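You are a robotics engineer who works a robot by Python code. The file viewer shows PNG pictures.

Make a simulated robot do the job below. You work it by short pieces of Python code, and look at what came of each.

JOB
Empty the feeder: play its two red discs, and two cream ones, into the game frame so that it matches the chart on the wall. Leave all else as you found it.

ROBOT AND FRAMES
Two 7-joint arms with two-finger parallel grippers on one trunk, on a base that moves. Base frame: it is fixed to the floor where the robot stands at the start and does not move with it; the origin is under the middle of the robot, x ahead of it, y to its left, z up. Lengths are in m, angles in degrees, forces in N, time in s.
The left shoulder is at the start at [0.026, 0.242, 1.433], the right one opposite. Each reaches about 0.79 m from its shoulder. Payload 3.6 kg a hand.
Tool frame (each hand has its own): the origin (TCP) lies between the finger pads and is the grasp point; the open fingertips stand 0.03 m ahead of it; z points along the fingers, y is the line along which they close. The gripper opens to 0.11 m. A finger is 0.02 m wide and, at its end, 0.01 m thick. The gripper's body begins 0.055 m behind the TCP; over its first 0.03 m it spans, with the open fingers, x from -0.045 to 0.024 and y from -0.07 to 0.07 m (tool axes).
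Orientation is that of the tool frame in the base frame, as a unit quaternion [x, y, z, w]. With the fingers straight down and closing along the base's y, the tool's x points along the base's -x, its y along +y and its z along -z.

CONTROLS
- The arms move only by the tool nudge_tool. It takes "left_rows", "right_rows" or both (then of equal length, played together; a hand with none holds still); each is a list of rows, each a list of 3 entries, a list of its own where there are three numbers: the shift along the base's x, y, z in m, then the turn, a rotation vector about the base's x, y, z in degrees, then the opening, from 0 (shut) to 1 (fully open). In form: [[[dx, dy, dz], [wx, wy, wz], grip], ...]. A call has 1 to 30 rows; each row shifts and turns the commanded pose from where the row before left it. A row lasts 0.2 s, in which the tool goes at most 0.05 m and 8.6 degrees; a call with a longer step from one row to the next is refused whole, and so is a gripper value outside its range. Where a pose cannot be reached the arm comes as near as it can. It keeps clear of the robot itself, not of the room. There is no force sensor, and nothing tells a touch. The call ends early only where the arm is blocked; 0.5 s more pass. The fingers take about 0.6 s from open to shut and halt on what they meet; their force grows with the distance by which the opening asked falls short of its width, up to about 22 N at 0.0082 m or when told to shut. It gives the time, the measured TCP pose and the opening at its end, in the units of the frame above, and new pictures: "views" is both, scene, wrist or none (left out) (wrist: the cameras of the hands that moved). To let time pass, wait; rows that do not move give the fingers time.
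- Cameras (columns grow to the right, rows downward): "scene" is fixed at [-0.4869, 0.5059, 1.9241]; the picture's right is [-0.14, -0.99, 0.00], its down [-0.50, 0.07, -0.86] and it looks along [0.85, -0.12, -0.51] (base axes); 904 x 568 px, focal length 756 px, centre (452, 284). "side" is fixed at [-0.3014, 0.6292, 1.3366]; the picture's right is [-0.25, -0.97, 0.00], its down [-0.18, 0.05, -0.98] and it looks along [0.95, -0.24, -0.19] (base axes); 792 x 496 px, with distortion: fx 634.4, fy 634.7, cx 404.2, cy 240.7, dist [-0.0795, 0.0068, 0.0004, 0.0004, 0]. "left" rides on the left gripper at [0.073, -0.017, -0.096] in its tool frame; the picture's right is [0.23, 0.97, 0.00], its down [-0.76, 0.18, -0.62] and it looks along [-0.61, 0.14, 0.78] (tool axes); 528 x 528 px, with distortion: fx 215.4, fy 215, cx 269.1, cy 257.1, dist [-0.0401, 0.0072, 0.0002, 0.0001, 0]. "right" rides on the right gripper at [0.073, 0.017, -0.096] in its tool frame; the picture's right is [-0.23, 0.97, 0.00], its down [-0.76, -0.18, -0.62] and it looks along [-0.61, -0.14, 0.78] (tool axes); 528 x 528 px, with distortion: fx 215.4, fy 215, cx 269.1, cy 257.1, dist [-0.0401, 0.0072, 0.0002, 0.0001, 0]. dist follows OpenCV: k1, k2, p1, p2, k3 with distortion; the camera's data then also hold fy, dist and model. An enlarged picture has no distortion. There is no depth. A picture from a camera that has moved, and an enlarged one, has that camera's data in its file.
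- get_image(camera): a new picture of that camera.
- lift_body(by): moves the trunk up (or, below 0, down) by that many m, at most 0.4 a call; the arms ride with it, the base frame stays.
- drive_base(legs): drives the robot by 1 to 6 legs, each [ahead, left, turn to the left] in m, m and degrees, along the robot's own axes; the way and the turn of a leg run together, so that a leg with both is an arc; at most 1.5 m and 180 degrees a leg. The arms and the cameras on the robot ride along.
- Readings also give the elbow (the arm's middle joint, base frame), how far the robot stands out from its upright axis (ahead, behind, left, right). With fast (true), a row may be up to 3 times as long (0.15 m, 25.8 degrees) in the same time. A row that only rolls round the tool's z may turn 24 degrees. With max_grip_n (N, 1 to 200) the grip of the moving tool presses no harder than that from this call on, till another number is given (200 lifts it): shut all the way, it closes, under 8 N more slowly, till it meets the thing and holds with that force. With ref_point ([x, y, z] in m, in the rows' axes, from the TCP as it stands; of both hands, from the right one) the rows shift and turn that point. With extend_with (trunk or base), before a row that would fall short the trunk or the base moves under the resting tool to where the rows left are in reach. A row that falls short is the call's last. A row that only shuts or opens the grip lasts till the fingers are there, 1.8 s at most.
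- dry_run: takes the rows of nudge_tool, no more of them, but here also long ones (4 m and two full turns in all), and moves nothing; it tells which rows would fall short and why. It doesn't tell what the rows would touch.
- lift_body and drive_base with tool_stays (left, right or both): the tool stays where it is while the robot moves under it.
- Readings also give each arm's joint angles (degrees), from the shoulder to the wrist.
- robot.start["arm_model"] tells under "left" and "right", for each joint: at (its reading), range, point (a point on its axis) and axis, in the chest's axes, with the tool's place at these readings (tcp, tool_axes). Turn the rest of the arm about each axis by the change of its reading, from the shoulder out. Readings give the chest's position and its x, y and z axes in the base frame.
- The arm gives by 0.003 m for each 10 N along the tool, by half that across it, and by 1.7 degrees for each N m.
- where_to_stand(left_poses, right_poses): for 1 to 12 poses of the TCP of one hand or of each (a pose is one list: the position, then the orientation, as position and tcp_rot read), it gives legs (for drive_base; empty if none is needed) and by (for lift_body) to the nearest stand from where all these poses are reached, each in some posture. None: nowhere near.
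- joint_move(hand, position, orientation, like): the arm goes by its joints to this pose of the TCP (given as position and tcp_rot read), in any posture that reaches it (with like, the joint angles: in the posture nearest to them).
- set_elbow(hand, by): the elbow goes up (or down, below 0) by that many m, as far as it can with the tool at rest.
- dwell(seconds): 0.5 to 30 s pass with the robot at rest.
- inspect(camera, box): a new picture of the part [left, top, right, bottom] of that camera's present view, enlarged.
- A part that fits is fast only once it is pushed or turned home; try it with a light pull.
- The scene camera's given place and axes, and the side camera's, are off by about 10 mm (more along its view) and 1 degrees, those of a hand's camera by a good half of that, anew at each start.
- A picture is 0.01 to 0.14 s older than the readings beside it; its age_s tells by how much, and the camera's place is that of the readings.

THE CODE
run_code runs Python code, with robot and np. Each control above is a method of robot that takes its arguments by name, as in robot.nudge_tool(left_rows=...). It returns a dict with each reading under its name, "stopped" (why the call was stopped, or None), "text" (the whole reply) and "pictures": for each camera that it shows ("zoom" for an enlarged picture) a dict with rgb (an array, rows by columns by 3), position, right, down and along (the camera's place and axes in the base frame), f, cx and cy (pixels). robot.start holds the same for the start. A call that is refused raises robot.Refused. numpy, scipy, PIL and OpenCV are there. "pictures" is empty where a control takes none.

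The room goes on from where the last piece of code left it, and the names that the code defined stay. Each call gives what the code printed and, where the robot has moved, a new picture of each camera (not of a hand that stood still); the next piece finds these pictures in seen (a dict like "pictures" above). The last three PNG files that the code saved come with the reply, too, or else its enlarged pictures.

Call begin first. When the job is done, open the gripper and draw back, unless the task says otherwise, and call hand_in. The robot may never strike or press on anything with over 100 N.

Request:
begin()

```text
The code runs in /workdir/runs/start0.
t: 0.0
left_position: [0.3677, 0.1859, 0.9562]
left_tcp_rot: [0.0, 1.0, 0.0, 0.0]
left_opening: 0.11
left_joint angles: [5.6, -3.3, -6.7, 95.1, 40.9, -124.7, 50.2]
left_elbow: [0.0817, 0.219, 1.1251]
right_position: [0.3825, -0.1501, 1.0349]
right_tcp_rot: [-0.001, 1.0, -0.001, 0.0]
right_opening: 0.1102
right_joint angles: [70.6, 35.3, -103.0, 102.2, -136.6, 83.4, -131.2]
right_elbow: [0.2768, -0.3979, 1.3338]
trunk travel left (down, up): [-0.546, 0.217]
robot x, y, heading: [-0.0022, 0.0026, -0.2]
stands out: [0.442, 0.282, 0.298, 0.467]
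chest position: [0.0062, 0.0003, 1.4324]
chest axes: [[0.9999, 0.0, -0.016], [0.0, 1.0, 0.0], [0.016, 0.0, 0.9999]]
at 0 s; pictures: scene, right, left, side
```

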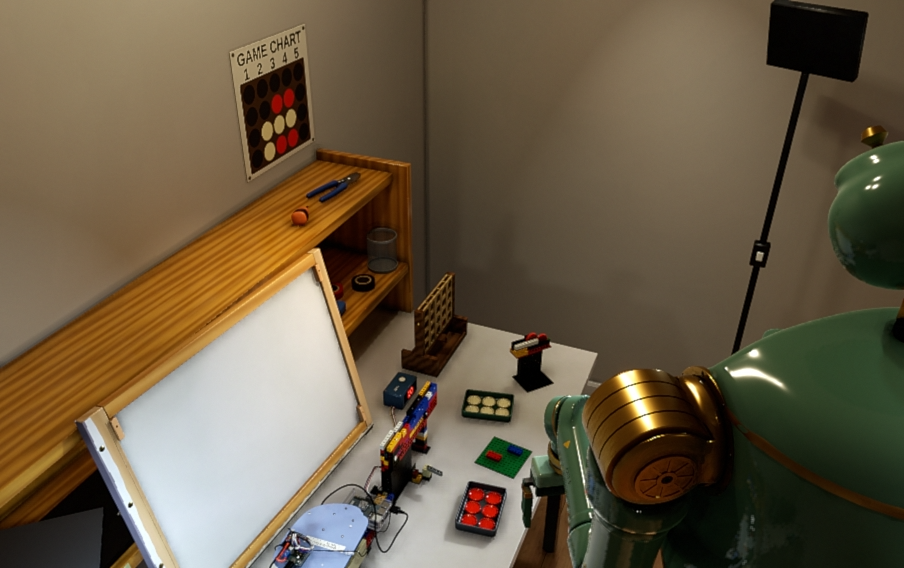

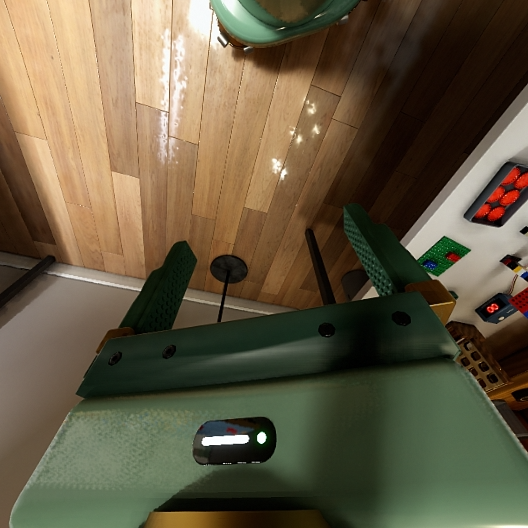

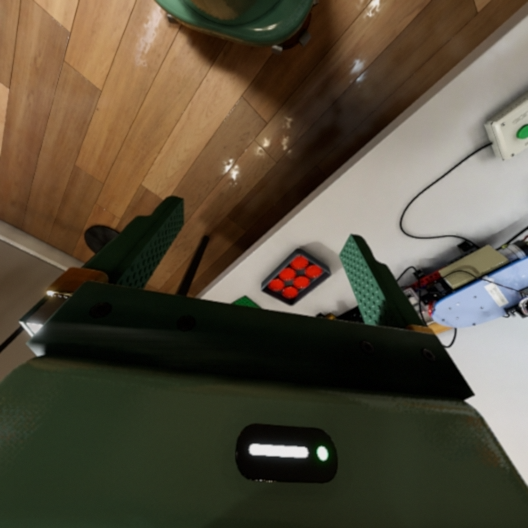

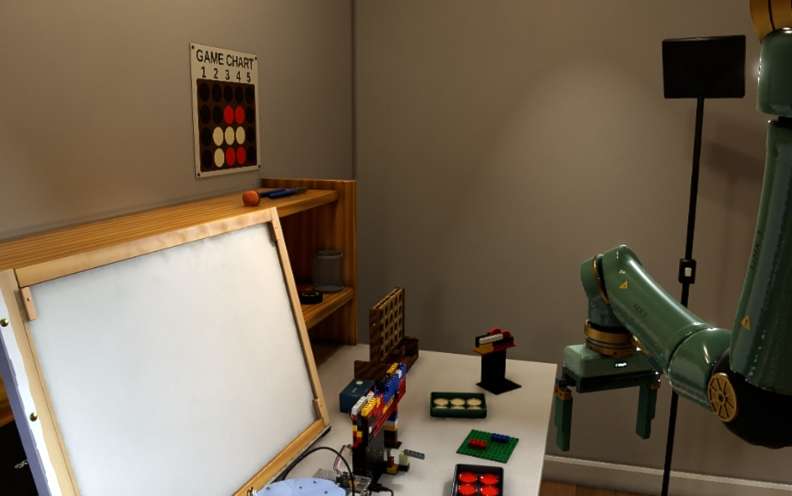

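```python
from PIL import Image
import json
def save(name, rgb): Image.fromarray(np.asarray(rgb).astype(np.uint8)).save(name)
print(robot.start.keys())
print(robot.start['arm_model'])
r=robot.inspect(camera='scene', box=[390,250,590,430]); save('a.png', r['pictures']['zoom']['rgb'])
print({k:v for k,v in r['pictures']['zoom'].items() if k!='rgb'})
r=robot.inspect(camera='side', box=[330,270,550,430]); save('b.png', r['pictures']['zoom']['rgb'])
r=robot.inspect(camera='side', box=[150,30,310,190]); save('c.png', r['pictures']['zoom']['rgb'])
```

```text
dict_keys(['stopped', 'text', 't', 'left_position', 'left_tcp_rot', 'left_opening', 'left_joint angles', 'left_elbow', 'right_position', 'right_tcp_rot', 'right_opening', 'right_joint angles', 'right_elbow', 'trunk travel left (down, up)', 'robot x, y, heading', 'stands out', 'chest position', 'chest axes', 'pictures', 'arm_model'])
{'left': {'at': [5.63, -3.3, -6.75, 95.09, 40.91, -124.69, 50.18], 'range': [[-66.0, 170.0], [-23.0, 147.0], [-147.0, 147.0], [2.0, 144.0], [-164.0, 164.0], [-164.0, 164.0], [-172.0, 172.0]], 'point': [[0.0195, 0.1737, 0.0002], [0.0195, 0.2418, 0.0002], [0.0287, 0.2364, -0.0927], [0.079, 0.2204, -0.3067], [0.1742, 0.2081, -0.3176], [0.3652, 0.1862, -0.2799], [0.366, 0.1862, -0.3349]], 'axis': [[0.0, -1.0, 0.0], [0.9951, 0.0, 0.0985], [-0.0983, 0.0576, 0.9935], [-0.1225, -0.9914, 0.0453], [-0.975, 0.1117, -0.1922], [-0.673, -0.5545, 0.4894], [-0.016, 0.0, 0.9999]], 'slides': [False, False, False, False, False, False, False], 'tcp': [0.3682, 0.1862, -0.4699], 'tool_axes': [[-0.9999, 0.0001, -0.016], [0.0001, 1.0, 0.0], [0.016, 0.0, -0.9999]]}, 'right': {'at': [70.64, 35.3, -102.99, 102.2, -136.62, 83.37, -131.2], 'range': [[-66.0, 170.0], [-23.0, 147.0], [-147.0, 147.0], [2.0, 144.0], [-164.0, 164.0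], [-164.0, 164.0], [-172.0, 172.0]], 'point': [[0.0195, -0.1736, 0.0003], [0.0195, -0.2416, 0.0003], [0.0916, -0.2957, -0.025], [0.2731, -0.3987, -0.0957], [0.324, -0.3274, -0.1365], [0.3795, -0.1513, -0.2016], [0.3804, -0.1513, -0.2566]], 'axis': [[0.0, -1.0, 0.0], [-0.3312, 0.0, -0.9436], [0.7701, -0.5778, -0.2703], [0.4453, 0.1836, 0.8764], [0.2836, 0.8994, -0.3325], [-0.6435, 0.5703, -0.5106], [0.0158, -0.0002, -0.9999]], 'slides': [False, False, False, False, False, False, False], 'tcp': [0.3826, -0.1513, -0.3916], 'tool_axes': [[-0.9999, 0.0, -0.0158], [0.0, 1.0, -0.0002], [0.0158, -0.0002, -0.9999]]}}
{'position': array([-0.4869,  0.5059,  1.9241]), 'right': array([-0.1392, -0.9903,  0.    ]), 'down': array([-0.5023,  0.0706, -0.8618]), 'along': array([ 0.8534, -0.12  , -0.5072]), 'f': 2387.0, 'cx': 332.1, 'cy': 107.3, 'age_s': 0.099}
at 0 s; pictures: a.png, b.png, c.png
```

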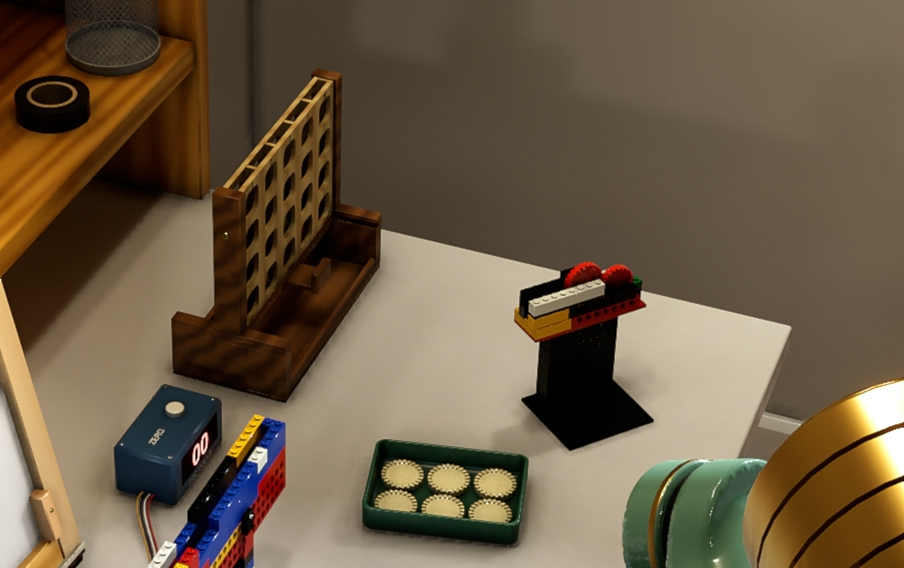

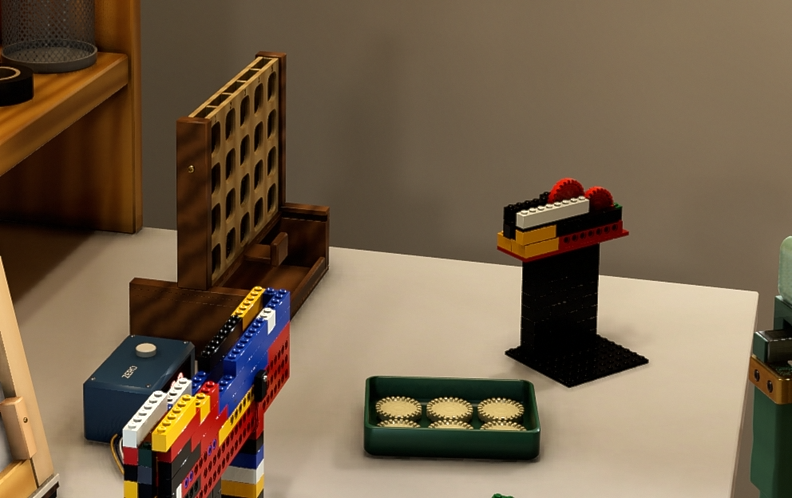

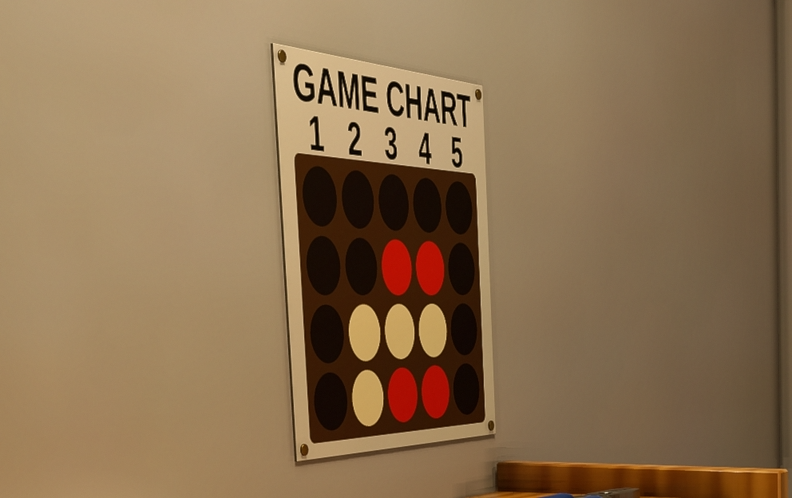

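```python
import cv2
from scipy.spatial.transform import Rotation as Rot
def ray(p,u,v):
    if 'dist' in p and p['dist'] is not None:
        K=np.array([[p['f'],0,p['cx']],[0,p.get('fy',p['f']),p['cy']],[0,0,1.]])
        x,y=cv2.undistortPointsIter(np.array([[[u,v]]],float),K,np.array(p['dist'],float),None,None,(3,100,1e-10))[0,0]
    else:
        x=(u-p['cx'])/p['f']; y=(v-p['cy'])/p['f']
    d=np.array(p['along'])+x*np.array(p['right'])+y*np.array(p['down'])
    return np.array(p['position'],float), d/np.linalg.norm(d)
def tri(*rays):
    A=np.zeros((3,3));b=np.zeros(3)
    for o,d in rays:
        M=np.eye(3)-np.outer(d,d);A+=M;b+=M@o
    x=np.linalg.solve(A,b)
    return x,[float(np.linalg.norm((np.eye(3)-np.outer(d,d))@(x-o))) for o,d in rays]
def onz(p,u,v,z):
    o,d=ray(p,u,v);return o+d*(z-o[2])/d[2]
def proj(p,X):
    X=np.atleast_2d(X)-np.array(p['position'])
    c=np.stack([X@p['right'],X@p['down'],X@p['along']],1)
    x=c[:,0]/c[:,2];y=c[:,1]/c[:,2]
    if 'dist' in p and p['dist'] is not None:
        k1,k2,p1,p2,k3=p['dist'];r2=x*x+y*y;f=1+k1*r2+k2*r2*r2+k3*r2**3
        x,y=x*f+2*p1*x*y+p2*(r2+2*x*x), y*f+p1*(r2+2*y*y)+2*p2*x*y
    return np.stack([p['f']*x+p['cx'],p.get('fy',p['f'])*y+p['cy']],1)
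np.set_printoptions(precision=4,suppress=True)
A=robot.inspect(camera='scene', box=[390,250,590,430])['pictures']['zoom']
B=robot.inspect(camera='side', box=[330,270,550,430])['pictures']['zoom']
pts={'table corner':((791,326),(757,292)),'frame near post top':((230,192),(194,120)),'frame far post top':((326,73),(271,54)),
'feeder base near':((572,448),(570,387)),'feeder base right':((653,420),(648,361)),'feeder base left':((522,400),(505,353)),'red1':((584,263),(567,179)),'red2':((619,265),(598,187)),
'tray far left':((378,441),(367,377)),'tray far right':((528,455),(535,381)),'zero':((175,408),(146,348)),'frame base nl':((173,317),(130,281))}
for k,(a,b) in pts.items(): print(k,*tri(ray(A,*a),ray(B,*b)))
print({k:v for k,v in robot.start['pictures']['left'].items() if k!='rgb'})
```

```text
table corner [ 1.0897 -0.119   0.7309] [0.011645173066297825, 0.01164517306629801]
frame near post top [1.0874 0.3555 0.9128] [0.01051834414901747, 0.010518344149017382]
frame far post top [1.2615 0.2541 0.9132] [0.011982883764500069, 0.011982883764499906]
feeder base near [0.958  0.1013 0.7291] [0.011363275635318878, 0.011363275635318946]
feeder base right [0.977  0.0307 0.7341] [0.011673038516330099, 0.011673038516329864]
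feeder base left [1.022  0.1281 0.7314] [0.011261663273358874, 0.011261663273358707]
red1 [1.0071 0.0876 0.8719] [0.011375719920392187, 0.011375719920392163]
red2 [1.0198 0.0562 0.8586] [0.010860136899265689, 0.010860136899265854]
tray far left [0.9621 0.2562 0.7514] [0.010909930395921775, 0.010909930395921546]
tray far right [0.9225 0.1444 0.7545] [0.012418512886001825, 0.012418512886001905]
zero [0.9982 0.4106 0.774 ] [0.010898558340556155, 0.01089855834055607]
frame base nl [1.1108 0.4025 0.7808] [0.010903866424700025, 0.010903866424700105]
{'position': array([0.2931, 0.1701, 1.0523]), 'right': array([-0.2271,  0.9739,  0.0008]), 'down': array([0.7615, 0.1771, 0.6235]), 'along': array([ 0.6071,  0.1421, -0.7818]), 'f': 215.4, 'cx': 269.1, 'cy': 257.1, 'fy': 215.0, 'dist': array([-0.0401,  0.0072,  0.0002,  0.0001,  0.    ]), 'model': 'radial', 'age_s': 0.019}
at 0 s; pictures: 005_zoom.png, 006_zoom.png
```

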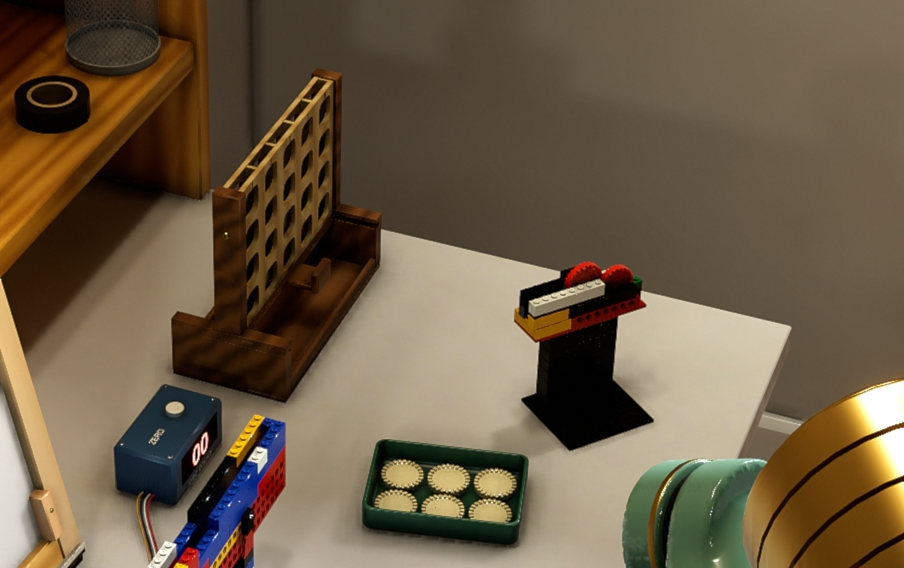

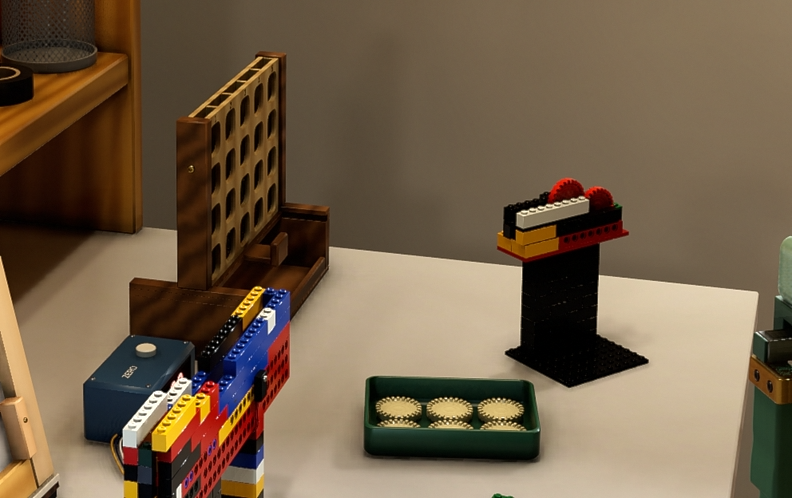

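```python
S=robot.start['pictures']['scene'];D=robot.start['pictures']['side'];L=robot.start['pictures']['left'];Rr=robot.start['pictures']['right']
for uv in [(598,353),(513,567),(470,322),(400,312)]: print(uv,onz(S,*uv,0.73))
for uv in [(527,20),(200,297),(350,160)]: print('L',uv,onz(L,*uv,0.73))
for uv in [(527,106),(362,297),(440,200)]: print('R',uv,onz(Rr,*uv,0.73))
print('lamp',onz(Rr,229,269,0.0),onz(L,100,238,0))
print('leg',onz(Rr,309,230,0.0),onz(L,206,238,0))
print('red tray',onz(S,481,510,0.74),onz(L,296,277,0.74))
print('base front',onz(Rr,275,45,0.1),onz(L,235,42,0.1))
print('whiteboard',tri(ray(S,317,249),ray(D,275,209)), tri(ray(S,371,425),ray(D,329,428)))
print('shelf',tri(ray(S,410,164),ray(D,356,181)))
print('lego',tri(ray(A,260,417),ray(B,256,288)))
r=robot.inspect(camera='scene', box=[270,370,570,568]); save('a.png', r['pictures']['zoom']['rgb'])
r=robot.inspect(camera='scene', box=[480,310,580,400]); save('b.png', r['pictures']['zoom']['rgb'])
r=robot.inspect(camera='side', box=[440,310,560,400]); save('c.png', r['pictures']['zoom']['rgb'])
```

```text
(598, 353) [ 1.1045 -0.1152  0.73  ]
(513, 567) [0.4548 0.2563 0.73  ]
(470, 322) [1.3023 0.2022 0.73  ]
(400, 312) [1.3834 0.3967 0.73  ]
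L (527, 20) [0.1712 0.4199 0.73  ]
L (200, 297) [0.6913 0.1028 0.73  ]
L (350, 160) [0.3451 0.3005 0.73  ]
R (527, 106) [0.4158 0.2577 0.73  ]
R (362, 297) [0.8197 0.0139 0.73  ]
R (440, 200) [0.5556 0.1589 0.73  ]
lamp [ 1.2255 -0.6399  0.    ] [ 1.1963 -0.6536  0.    ]
leg [ 1.0349 -0.0553  0.    ] [ 1.0543 -0.031   0.    ]
red tray [0.5939 0.294  0.74  ] [0.5732 0.291  0.74  ]
base front [ 0.1894 -0.0858  0.1   ] [0.1958 0.0356 0.1   ]
whiteboard (array([0.9612, 0.5812, 1.17  ]), [0.011068649570014608, 0.011068649570014386]) (array([0.8946, 0.494 , 0.7267]), [0.01152105843907838, 0.011521058439078266])
shelf (array([1.3881, 0.3434, 1.1816]), [0.011108352435639797, 0.011108352435639797])
lego (array([0.8598, 0.3604, 0.867 ]), [0.008668012554943911, 0.008668012554943913])
at 0 s; pictures: a.png, b.png, c.png
```

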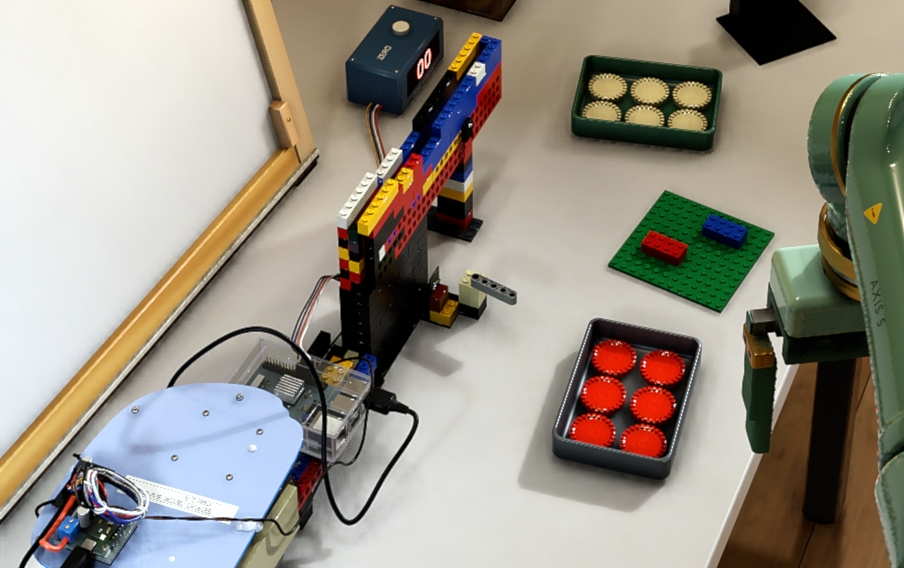

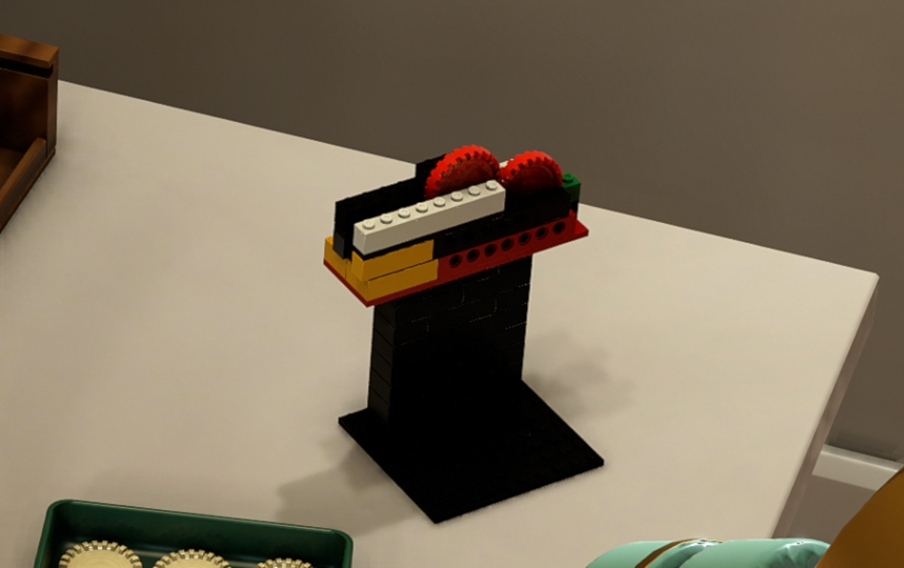

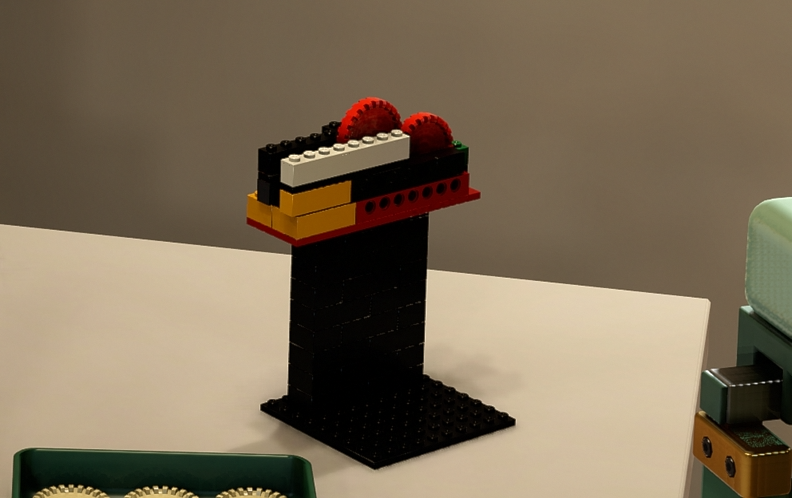

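```python
st={}
def upd(r):
    for k,v in r.items():
        if k not in('pictures','text'): st[k]=v
    return r
upd(robot.start)
def pose(h): return np.array(st[h+'_position'],float), Rot.from_quat(st[h+'_tcp_rot'])
grip={'left':1.0,'right':1.0}
def mkrows(h,p=None,R=None,g=None,step=0.04,ast=7.0,n=None,frm=None):
    p0,R0=frm if frm is not None else pose(h)
    dp=np.zeros(3) if p is None else np.array(p)-p0
    w=np.zeros(3) if R is None else (R*R0.inv()).as_rotvec(degrees=True)
    if n is None: n=int(max(1,np.ceil(np.linalg.norm(dp)/step),np.ceil(np.linalg.norm(w)/ast)))
    g=grip[h] if g is None else g
    return [[(dp/n).tolist(),(w/n).tolist(),float(g)] for _ in range(n)]
def show(h):
    p,R=pose(h);print(h,'p',p,'axes x',R.as_matrix()[:,0],'z',R.as_matrix()[:,2],'open',st[h+'_opening'],'q',st[h+'_joint angles'],'elbow',st[h+'_elbow'])
def go(h,p=None,R=None,g=None,step=0.04,ast=7.0,views='none',n=None,**kw):
    rows=mkrows(h,p,R,g,step,ast,n)
    if g is not None: grip[h]=g
    while rows:
        part,rows=rows[:30],rows[30:]
        r=upd(robot.nudge_tool(**{h+'_rows':part},views=views if not rows else 'none',**kw))
        if r['stopped']: print('STOPPED',r['stopped']);break
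    return r
r=upd(robot.nudge_tool(left_rows=[[[0,0,0.035],[0,0,0],1]]*4,right_rows=[[[0,-0.01,0.015],[0,0,0],1]]*4,views='none'))
print(r['text'])
r=upd(robot.set_elbow(hand='right',by=-0.15));print(r['text'])
```

```text
t: 2.4
left_position: [0.3657, 0.191, 1.0956]
left_tcp_rot: [0.0, 1.0, 0.0, 0.001]
left_opening: 0.11
left_joint angles: [41.0, 40.9, -57.2, 114.7, 99.3, -124.7, 103.5]
left_elbow: [0.1986, 0.4269, 1.2519]
right_position: [0.3845, -0.1907, 1.0937]
right_tcp_rot: [-0.001, 1.0, 0.0, 0.0]
right_opening: 0.1102
right_joint angles: [78.1, 44.0, -102.2, 110.1, -132.1, 87.6, -136.2]
right_elbow: [0.2602, -0.4378, 1.3711]
left joints allow a turn about the tool's z of: [280.0, -70.0]
right joints allow a turn about the tool's z of: [330.0, -40.0]
trunk travel left (down, up): [-0.546, 0.217]
robot x, y, heading: [-0.0022, 0.0026, -0.2]
stands out: [0.444, 0.282, 0.501, 0.506]
chest position: [0.0061, 0.0003, 1.4327]
chest axes: [[0.9999, 0.0, -0.0159], [0.0, 1.0, 0.0], [0.0159, 0.0, 0.9999]]
t: 3.7
left_position: [0.3638, 0.192, 1.0951]
left_tcp_rot: [0.0, 1.0, 0.0, 0.0]
left_opening: 0.11
left_joint angles: [41.3, 40.9, -57.2, 114.8, 99.8, -125.0, 103.8]
left_elbow: [0.1989, 0.4276, 1.249]
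right_position: [0.3844, -0.1907, 1.0936]
right_tcp_rot: [0.001, 1.0, 0.0, -0.002]
right_opening: 0.1102
right_joint angles: [46.7, 40.8, -62.2, 110.1, -161.8, 119.4, -161.2]
right_elbow: [0.2163, -0.4241, 1.2652]
right hand out of reach, approached as far as the arm can: row 1
trunk travel left (down, up): [-0.546, 0.217]
robot x, y, heading: [-0.0022, 0.0026, -0.2]
stands out: [0.441, 0.282, 0.501, 0.499]
chest position: [0.0069, 0.0004, 1.4316]
chest axes: [[0.9999, 0.0, -0.016], [0.0, 1.0, 0.0], [0.016, 0.0, 0.9999]]
at 4 s; pictures: scene, right, left, side
```

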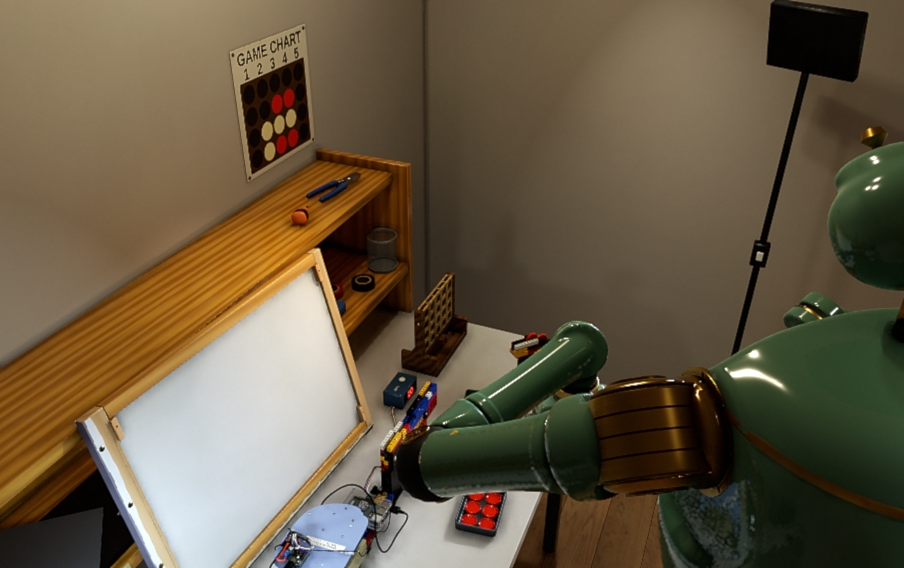

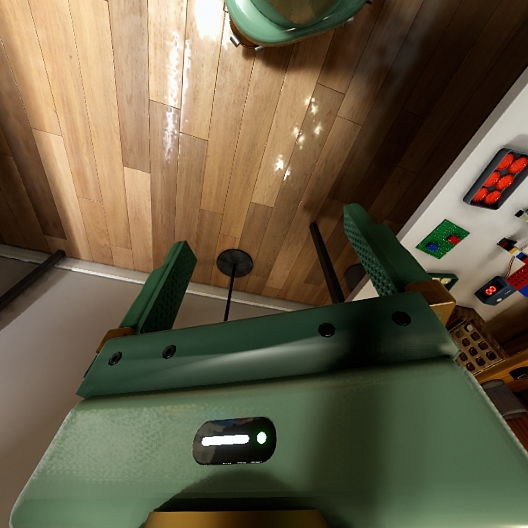

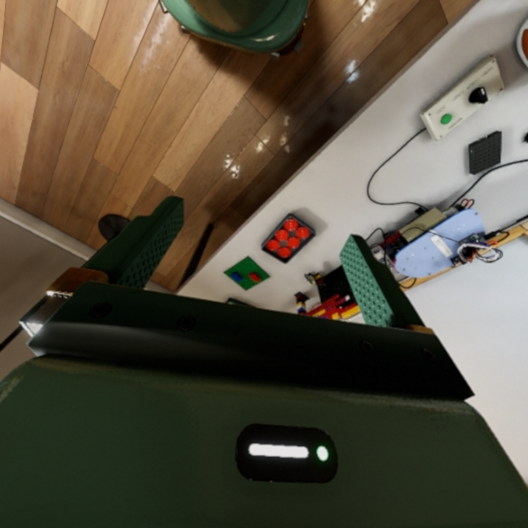

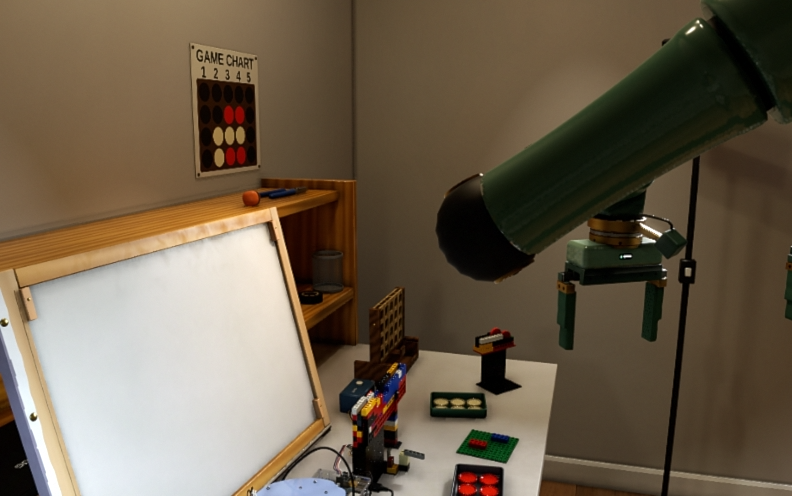

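```python
th=np.radians(-30)
U=np.array([np.cos(th),np.sin(th),0]);V=np.array([-np.sin(th),np.cos(th),0]);Z=np.array([0,0,1.])
def W(u,v,z): return u*U+v*V+z*Z
def T(p): p=np.array(p);return np.array([p@U,p@V,p[2]])
def ori(zdir,xdir):
    z=np.array(zdir,float);z/=np.linalg.norm(z);x=np.array(xdir,float);x=x-z*(x@z);x/=np.linalg.norm(x)
    return Rot.from_matrix(np.stack([x,np.cross(z,x),z],1))
def P(p,R): return list(map(float,p))+R.as_quat().tolist()
for name,kw in {
 'R frame down':dict(right_poses=[P(W(0.865,0.852,0.95),ori(-Z,U))]),
 'R frame down2':dict(right_poses=[P(W(0.865,0.852,0.95),ori(-Z,-U))]),
 'L frame down':dict(left_poses=[P(W(0.865,0.852,0.95),ori(-Z,U))]),
 'R frame horiz':dict(right_poses=[P(W(0.865,0.83,0.93),ori(V,-Z))]),
 'R all':dict(right_poses=[P(W(0.865,0.852,0.95),ori(-Z,U)),P(W(0.865,0.83,0.93),ori(V,-Z)),P(W(0.68,0.64,0.76),ori(-Z,-V)),P(W(0.85,0.56,0.88),ori(-Z,U))]),
 }.items():
    r=robot.where_to_stand(**kw);print(name,r['text'])
print(robot.get_image(camera='left')['text'])
```

```text
R frame down legs: [[0.525, 0.075, 0.0], [0.0, 0.0, 60.0]]
by: -0.3
R frame down2 legs: [[0.525, 0.075, 0.0], [0.0, 0.0, 60.0]]
by: -0.3
L frame down legs: [[0.675, -0.075, 0.0]]
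by: -0.2
R frame horiz legs: [[0.45, 0.0, 0.0], [0.0, 0.0, 30.0]]
by: -0.4
R all legs: [[0.525, 0.075, 0.0], [0.0, 0.0, 60.0]]
by: -0.3
taken
at 4 s; pictures: scene, side
```

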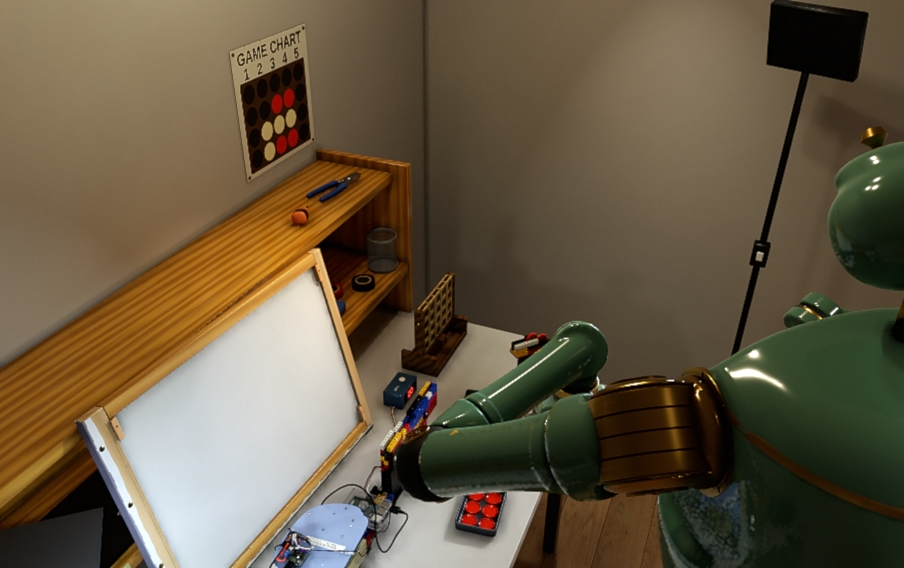

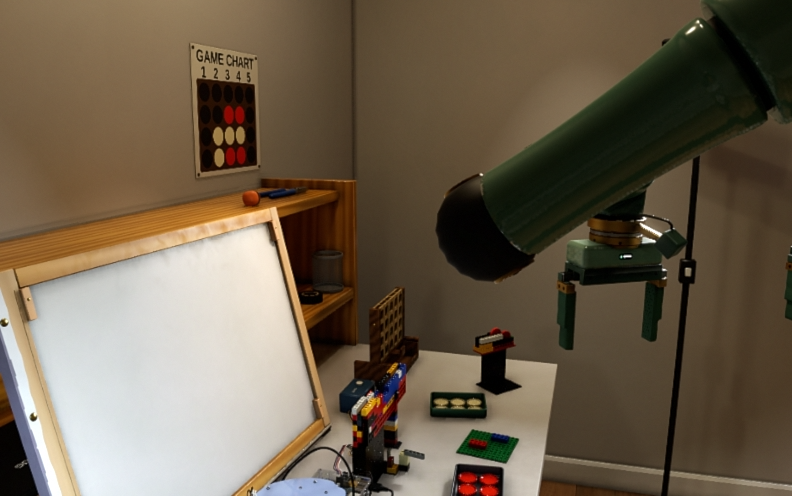

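```python
def drive_to(u,v,hd,**kw):
    x,y,h=st['robot x, y, heading'];t=W(u,v,0);d=t[:2]-[x,y];c,s=np.cos(np.radians(h)),np.sin(np.radians(h))
    legs=[[float(c*d[0]+s*d[1]),float(-s*d[0]+c*d[1]),0.0]]
    if abs(hd-h)>0.7: legs.append([0,0,float(hd-h)])
    r=upd(robot.drive_base(legs=legs,**kw));x,y,h=st['robot x, y, heading'];print('base',T([x,y,0]),h,r['stopped'],st['stands out']);return r
r=drive_to(0.62,0.05,60);print(r['text'])
```

```text
base [0.6262 0.0485 0.    ] 60.7 None [0.441, 0.312, 0.502, 0.499]
t: 13.0
left_position: [0.5817, 0.1403, 1.0952]
left_tcp_rot: [-0.503, 0.864, 0.001, 0.001]
left_opening: 0.11
left_joint angles: [41.3, 40.9, -57.2, 114.8, 99.8, -124.9, 103.7]
left_elbow: [0.295, 0.114, 1.254]
right_position: [0.9247, -0.0311, 1.0944]
right_tcp_rot: [-0.504, 0.864, -0.002, 0.001]
right_opening: 0.1102
right_joint angles: [47.0, 40.8, -62.6, 110.1, -161.9, 119.3, -161.0]
right_elbow: [1.0451, -0.2941, 1.2639]
trunk travel left (down, up): [-0.545, 0.218]
robot x, y, heading: [0.5665, -0.2711, 60.7]
stands out: [0.441, 0.312, 0.502, 0.499]
chest position: [0.5716, -0.2683, 1.432]
chest axes: [[0.493, 0.8699, -0.0162], [-0.87, 0.4931, -0.0002], [0.0078, 0.0141, 0.9999]]
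at 13 s; pictures: scene, right, left, side
```

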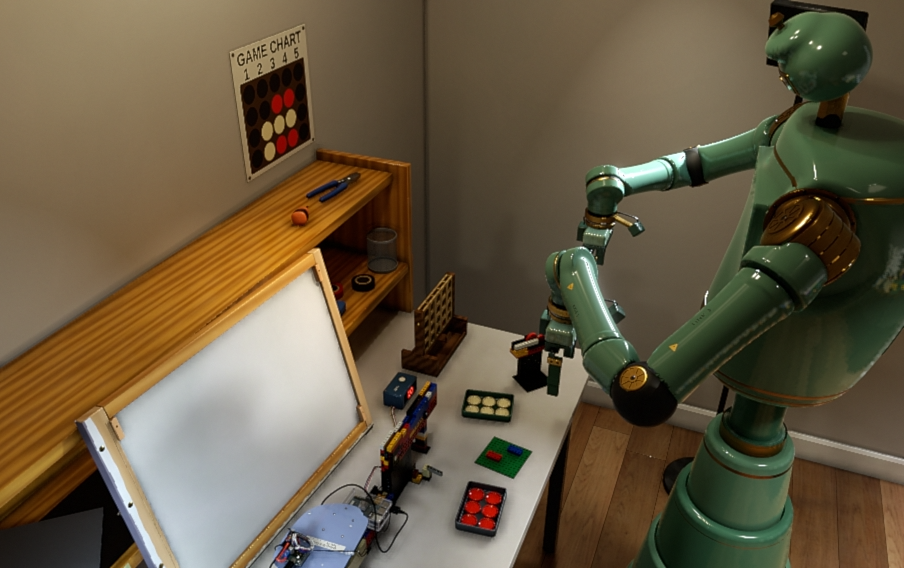

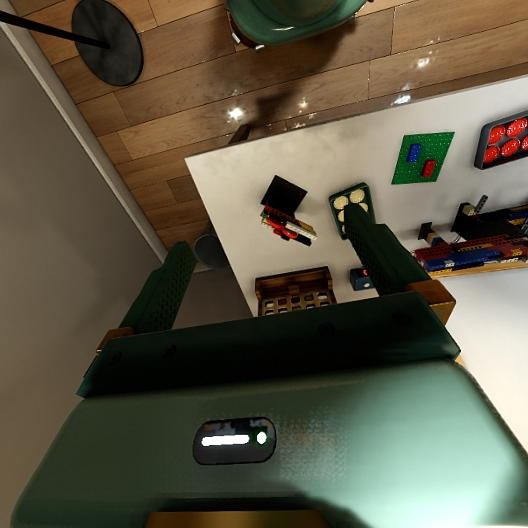

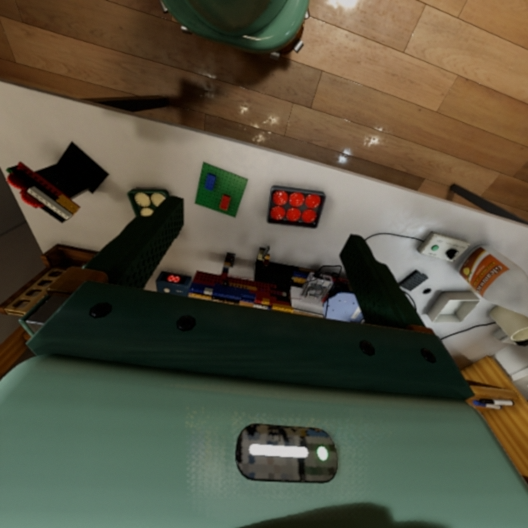

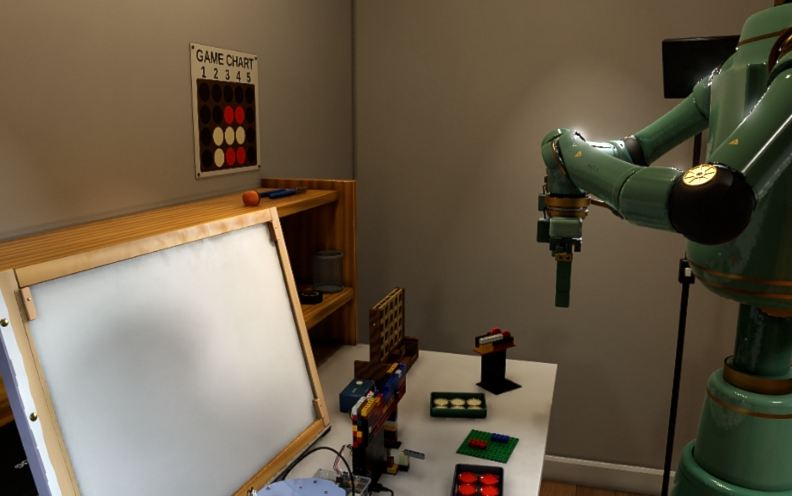

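```python
def tilt(a,yaw=0):
    # fingers tilted a deg from down towards +V (rotated by yaw about Z), camera on the robot's side
    Rz=Rot.from_euler('z',yaw,degrees=True);f=Rz.apply(V);a=np.radians(a)
    return ori(f*np.sin(a)-Z*np.cos(a),-f*np.cos(a)-Z*np.sin(a))
r=go('right',W(0.86,0.58,1.05),tilt(35));show('right');print(r['text'])
r=robot.get_image(camera='right');save('a.png',r['pictures']['right']['rgb'])
```

```text
right p [1.0319 0.0699 1.0481] axes x [-0.4136 -0.7095 -0.5706] z [ 0.283   0.4954 -0.8212] open 0.1102 q [67.0, 43.1, -98.8, 93.4, -163.7, 60.6, -120.2] elbow [1.0697, -0.2719, 1.3269]
t: 15.2
left_position: [0.5829, 0.1405, 1.0954]
left_tcp_rot: [-0.503, 0.864, 0.001, 0.001]
left_opening: 0.11
left_joint angles: [41.2, 40.9, -57.2, 114.8, 99.7, -124.9, 103.7]
left_elbow: [0.2976, 0.1117, 1.2503]
right_position: [1.0319, 0.0699, 1.0481]
right_tcp_rot: [-0.476, 0.827, 0.151, 0.258]
right_opening: 0.1102
right_joint angles: [67.0, 43.1, -98.8, 93.4, -163.7, 60.6, -120.2]
right_elbow: [1.0697, -0.2719, 1.3269]
right joints allow a turn about the tool's z of: [290.0, -90.0]
trunk travel left (down, up): [-0.545, 0.218]
robot x, y, heading: [0.5665, -0.2711, 60.6]
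stands out: [0.554, 0.312, 0.501, 0.504]
chest position: [0.5717, -0.2686, 1.4325]
chest axes: [[0.4939, 0.8694, -0.0159], [-0.8695, 0.494, 0.0001], [0.0079, 0.0138, 0.9999]]
at 15 s; pictures: scene, right, side, a.png
```

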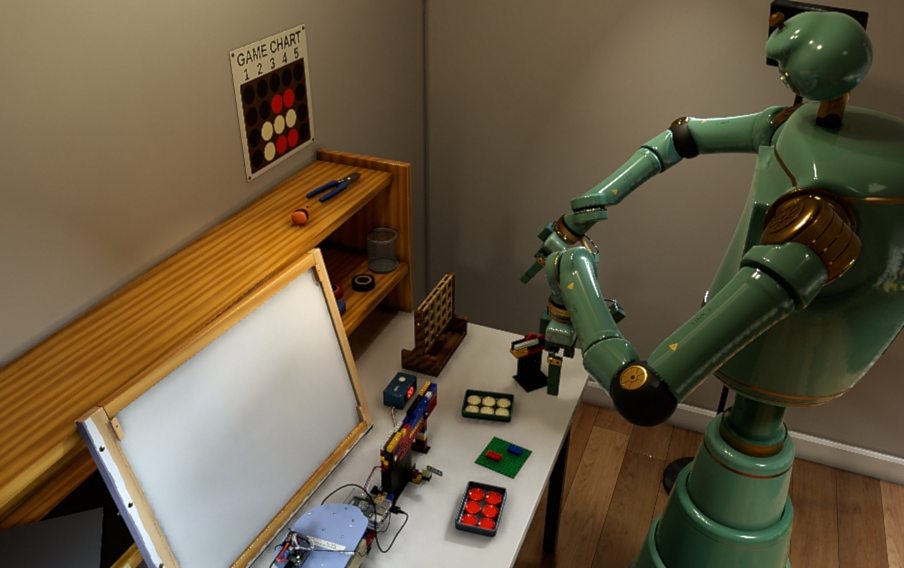

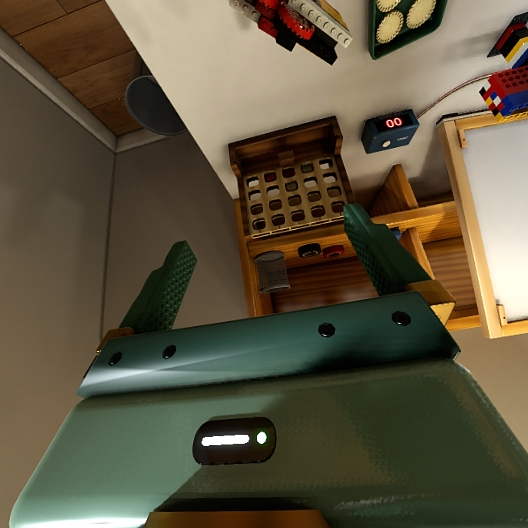

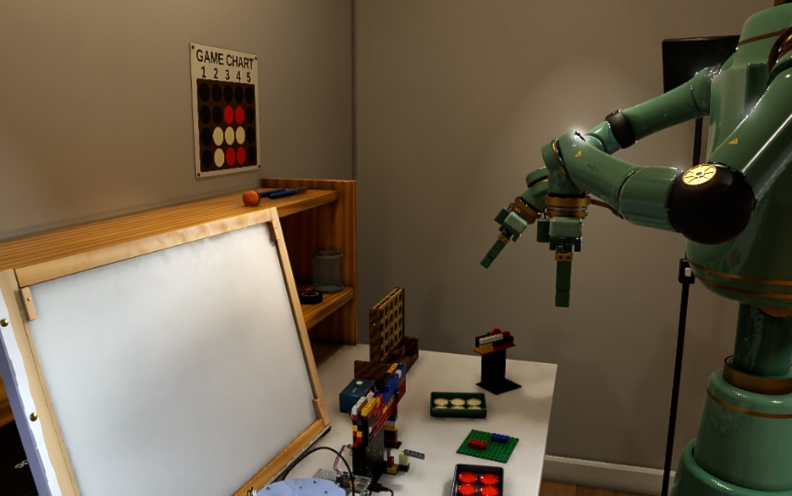

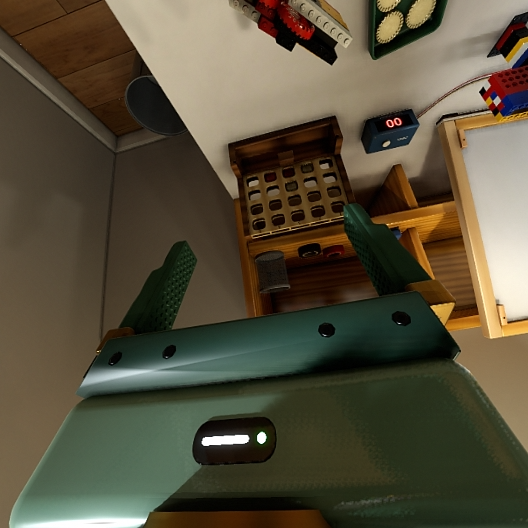

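```python
shots={}
def flip(p):
    q=dict(p);h,w=p['rgb'].shape[:2];q['rgb']=p['rgb'][::-1,::-1].copy();q['right']=-np.array(p['right']);q['down']=-np.array(p['down']);q['cx']=w-1-p['cx'];q['cy']=h-1-p['cy'];return q
def bright(rgb,gam=0.6): return (255*(np.asarray(rgb)/255.)**gam).astype(np.uint8)
def zoom(cam,box,name,fl=False,gam=1.0):
    r=robot.inspect(camera=cam,box=[int(b) for b in box]);p=r['pictures']['zoom']
    if fl: p=flip(p)
    p['cam']=cam
    if cam in('left','right'): p['tool']=pose(cam);p['fl']=fl
    shots[name]=p;save(name+'.png',bright(p['rgb'],gam));return p
p=zoom('right',[220,110,360,250],'f1',True,0.7);print({k:v for k,v in p.items() if k!='rgb'},p['rgb'].shape)
```

```text
{'position': array([ 0.9603, -0.0186,  1.086 ]), 'right': array([ 0.7492, -0.6486, -0.1343]), 'down': array([-0.2924, -0.1418, -0.9457]), 'along': array([ 0.5944,  0.7478, -0.2959]), 'f': 790.4, 'cx': 342.1, 'cy': -27.100000000000023, 'age_s': 0.031, 'cam': 'right', 'tool': (array([1.0319, 0.0699, 1.0481]), Rotation.from_matrix(array([[-0.4136, -0.8653,  0.283 ],
                            [-0.7095,  0.5012,  0.4954],
                            [-0.5706,  0.0041, -0.8212]]))), 'fl': True} (528, 528, 3)
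at 15 s; pictures: f1.png
```

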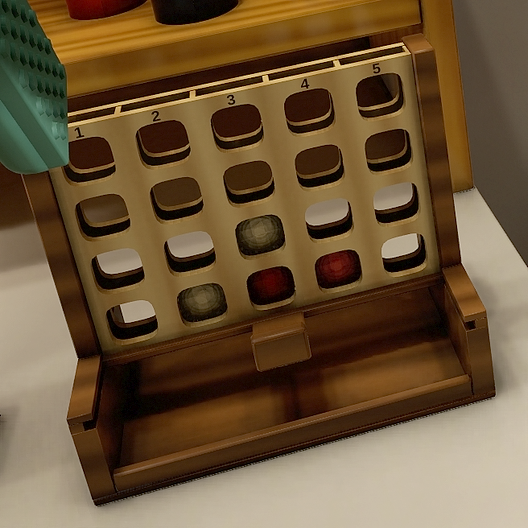

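```python
from scipy.optimize import least_squares
AM=robot.start['arm_model']
def chest(): return np.array(st['chest position']),np.array(st['chest axes']).T
def fk(h,q,ch=None,full=False):
    m=AM[h];R=np.eye(3);t=np.zeros(3);pts=[]
    for i in range(7):
        a=np.array(m['axis'][i]);a/=np.linalg.norm(a);p=np.array(m['point'][i])
        pts.append(R@p+t)
        Ri=Rot.from_rotvec(a*np.radians(q[i]-m['at'][i])).as_matrix()
        t=R@(p-Ri@p)+t;R=R@Ri
    c,C=ch if ch is not None else chest()
    pos=c+C@(R@np.array(m['tcp'])+t);Rt=C@R@np.array(m['tool_axes']).T
    if full: return pos,Rt,np.array([c+C@p for p in pts])
    return pos,Rt
for h in('left','right'):
    print(fk(h,st[h+'_joint angles']),pose(h)[0],pose(h)[1].as_matrix())
zoom('right',[220,0,360,100],'fe1',True,0.7)
zoom('right',[350,0,460,90],'tr1',True,0.8)
Dn=robot.get_image(camera='side')['pictures']['side']
# column front, on the plane u=0.626
def onu(p,px,py,u):
    o,d=ray(p,px,py);return T(o+d*(u-o@U)/(d@U))
for uv in [(708,378),(697,438),(684,450),(672,480),(686,268),(705,60),(738,320)]: print(uv,onu(Dn,*uv,0.626))
```

```text
(array([0.5821, 0.1381, 1.096 ]), array([[-0.4944, -0.8693,  0.0001],
       [-0.8693,  0.4944, -0.0009],
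       [ 0.0007, -0.0005, -1.0001]])) [0.5829 0.1405 1.0954] [[-0.4937 -0.8696  0.0007]
 [-0.8696  0.4937  0.0027]
 [-0.0027  0.0007 -1.    ]]
(array([1.032 , 0.0694, 1.0491]), array([[-0.4142, -0.8653,  0.2823],
       [-0.7086,  0.5012,  0.4968],
       [-0.5714,  0.0058, -0.8207]])) [1.0319 0.0699 1.0481] [[-0.4136 -0.8653  0.283 ]
 [-0.7095  0.5012  0.4954]
 [-0.5706  0.0041 -0.8212]]
(708, 378) [0.626  0.1439 0.8712]
(697, 438) [0.626  0.1515 0.7481]
(684, 450) [0.626  0.1725 0.7202]
(672, 480) [0.626  0.1883 0.6535]
(686, 268) [0.626  0.2007 1.0781]
(705, 60) [0.626  0.1948 1.4449]
(738, 320) [0.626  0.103  0.9873]
at 15 s; pictures: fe1.png, tr1.png
```

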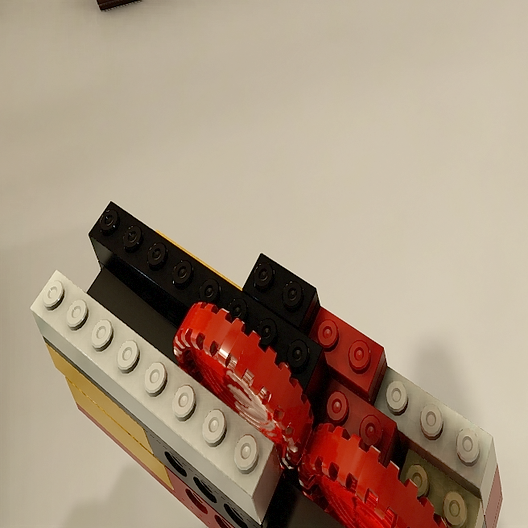

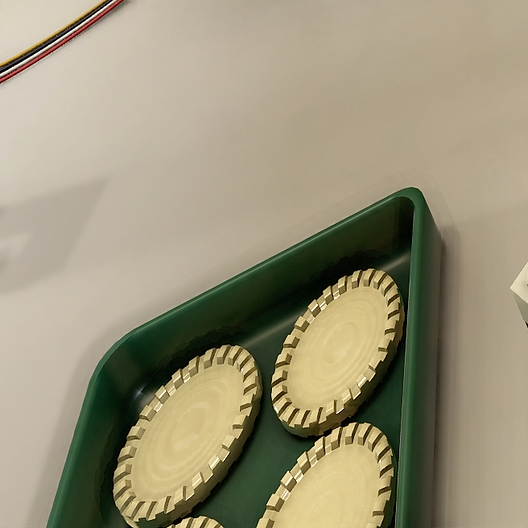

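```python
import time
r=go('right',W(0.83,0.45,1.06),tilt(10));show('right')
r=drive_to(0.66,0.16,60.6);show('right');show('left')
r=go('right',W(0.78,0.58,1.02),tilt(-5));show('right')
```

```text
right p [ 0.9449 -0.0239  1.0589] axes x [-0.4925 -0.8518 -0.1786] z [ 0.087   0.156  -0.9839] open 0.1102 q [73.2, 45.9, -103.5, 110.2, -144.8, 79.5, -128.6] elbow [1.0773, -0.2746, 1.3525]
base [0.661  0.1636 0.    ] 60.6 None [0.437, 0.324, 0.502, 0.514]
right p [1.0318 0.0596 1.0607] axes x [-0.4928 -0.852  -0.1769] z [ 0.0853  0.155  -0.9842] open 0.1102 q [73.3, 45.9, -103.4, 110.1, -144.5, 79.4, -128.9] elbow [1.1649, -0.1923, 1.3562]
left p [0.6679 0.2227 1.0956] axes x [-0.4922 -0.8705  0.001 ] z [ 0.001  -0.0017 -1.    ] open 0.11 q [41.2, 40.9, -57.2, 114.8, 99.7, -124.9, 103.7] elbow [0.3842, 0.1943, 1.251]
right p [0.9632 0.1121 1.0181] axes x [-0.5011 -0.8612  0.085 ] z [-0.0432 -0.0732 -0.9964] open 0.1102 q [70.1, 25.4, -102.1, 85.8, -127.8, 83.6, -139.3] elbow [1.1066, -0.1011, 1.3216]
at 20 s; pictures: scene, right, left, side
```

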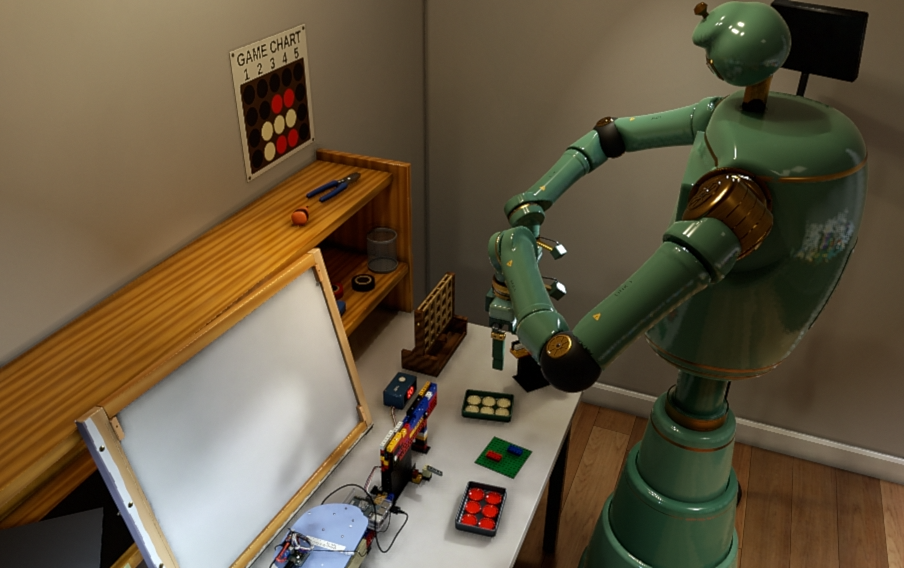

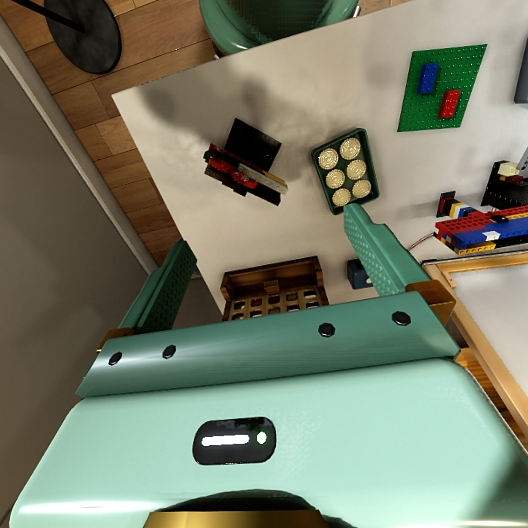

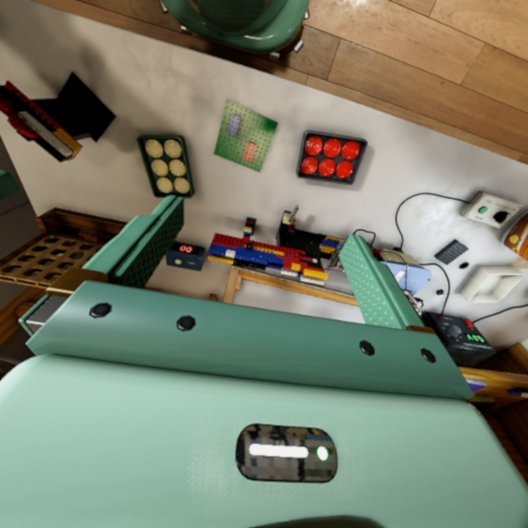

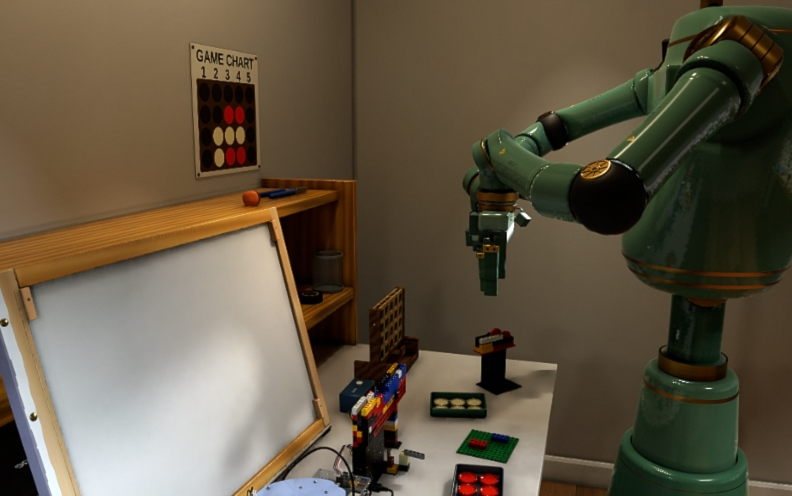

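```python
zoom('right',[195,110,300,215],'fe2',True,0.6)
zoom('right',[295,120,395,220],'tr2',True,0.8)
zoom('right',[390,35,500,145],'gp2',True,0.8)
```

```text
at 20 s; pictures: fe2.png, tr2.png, gp2.png
```

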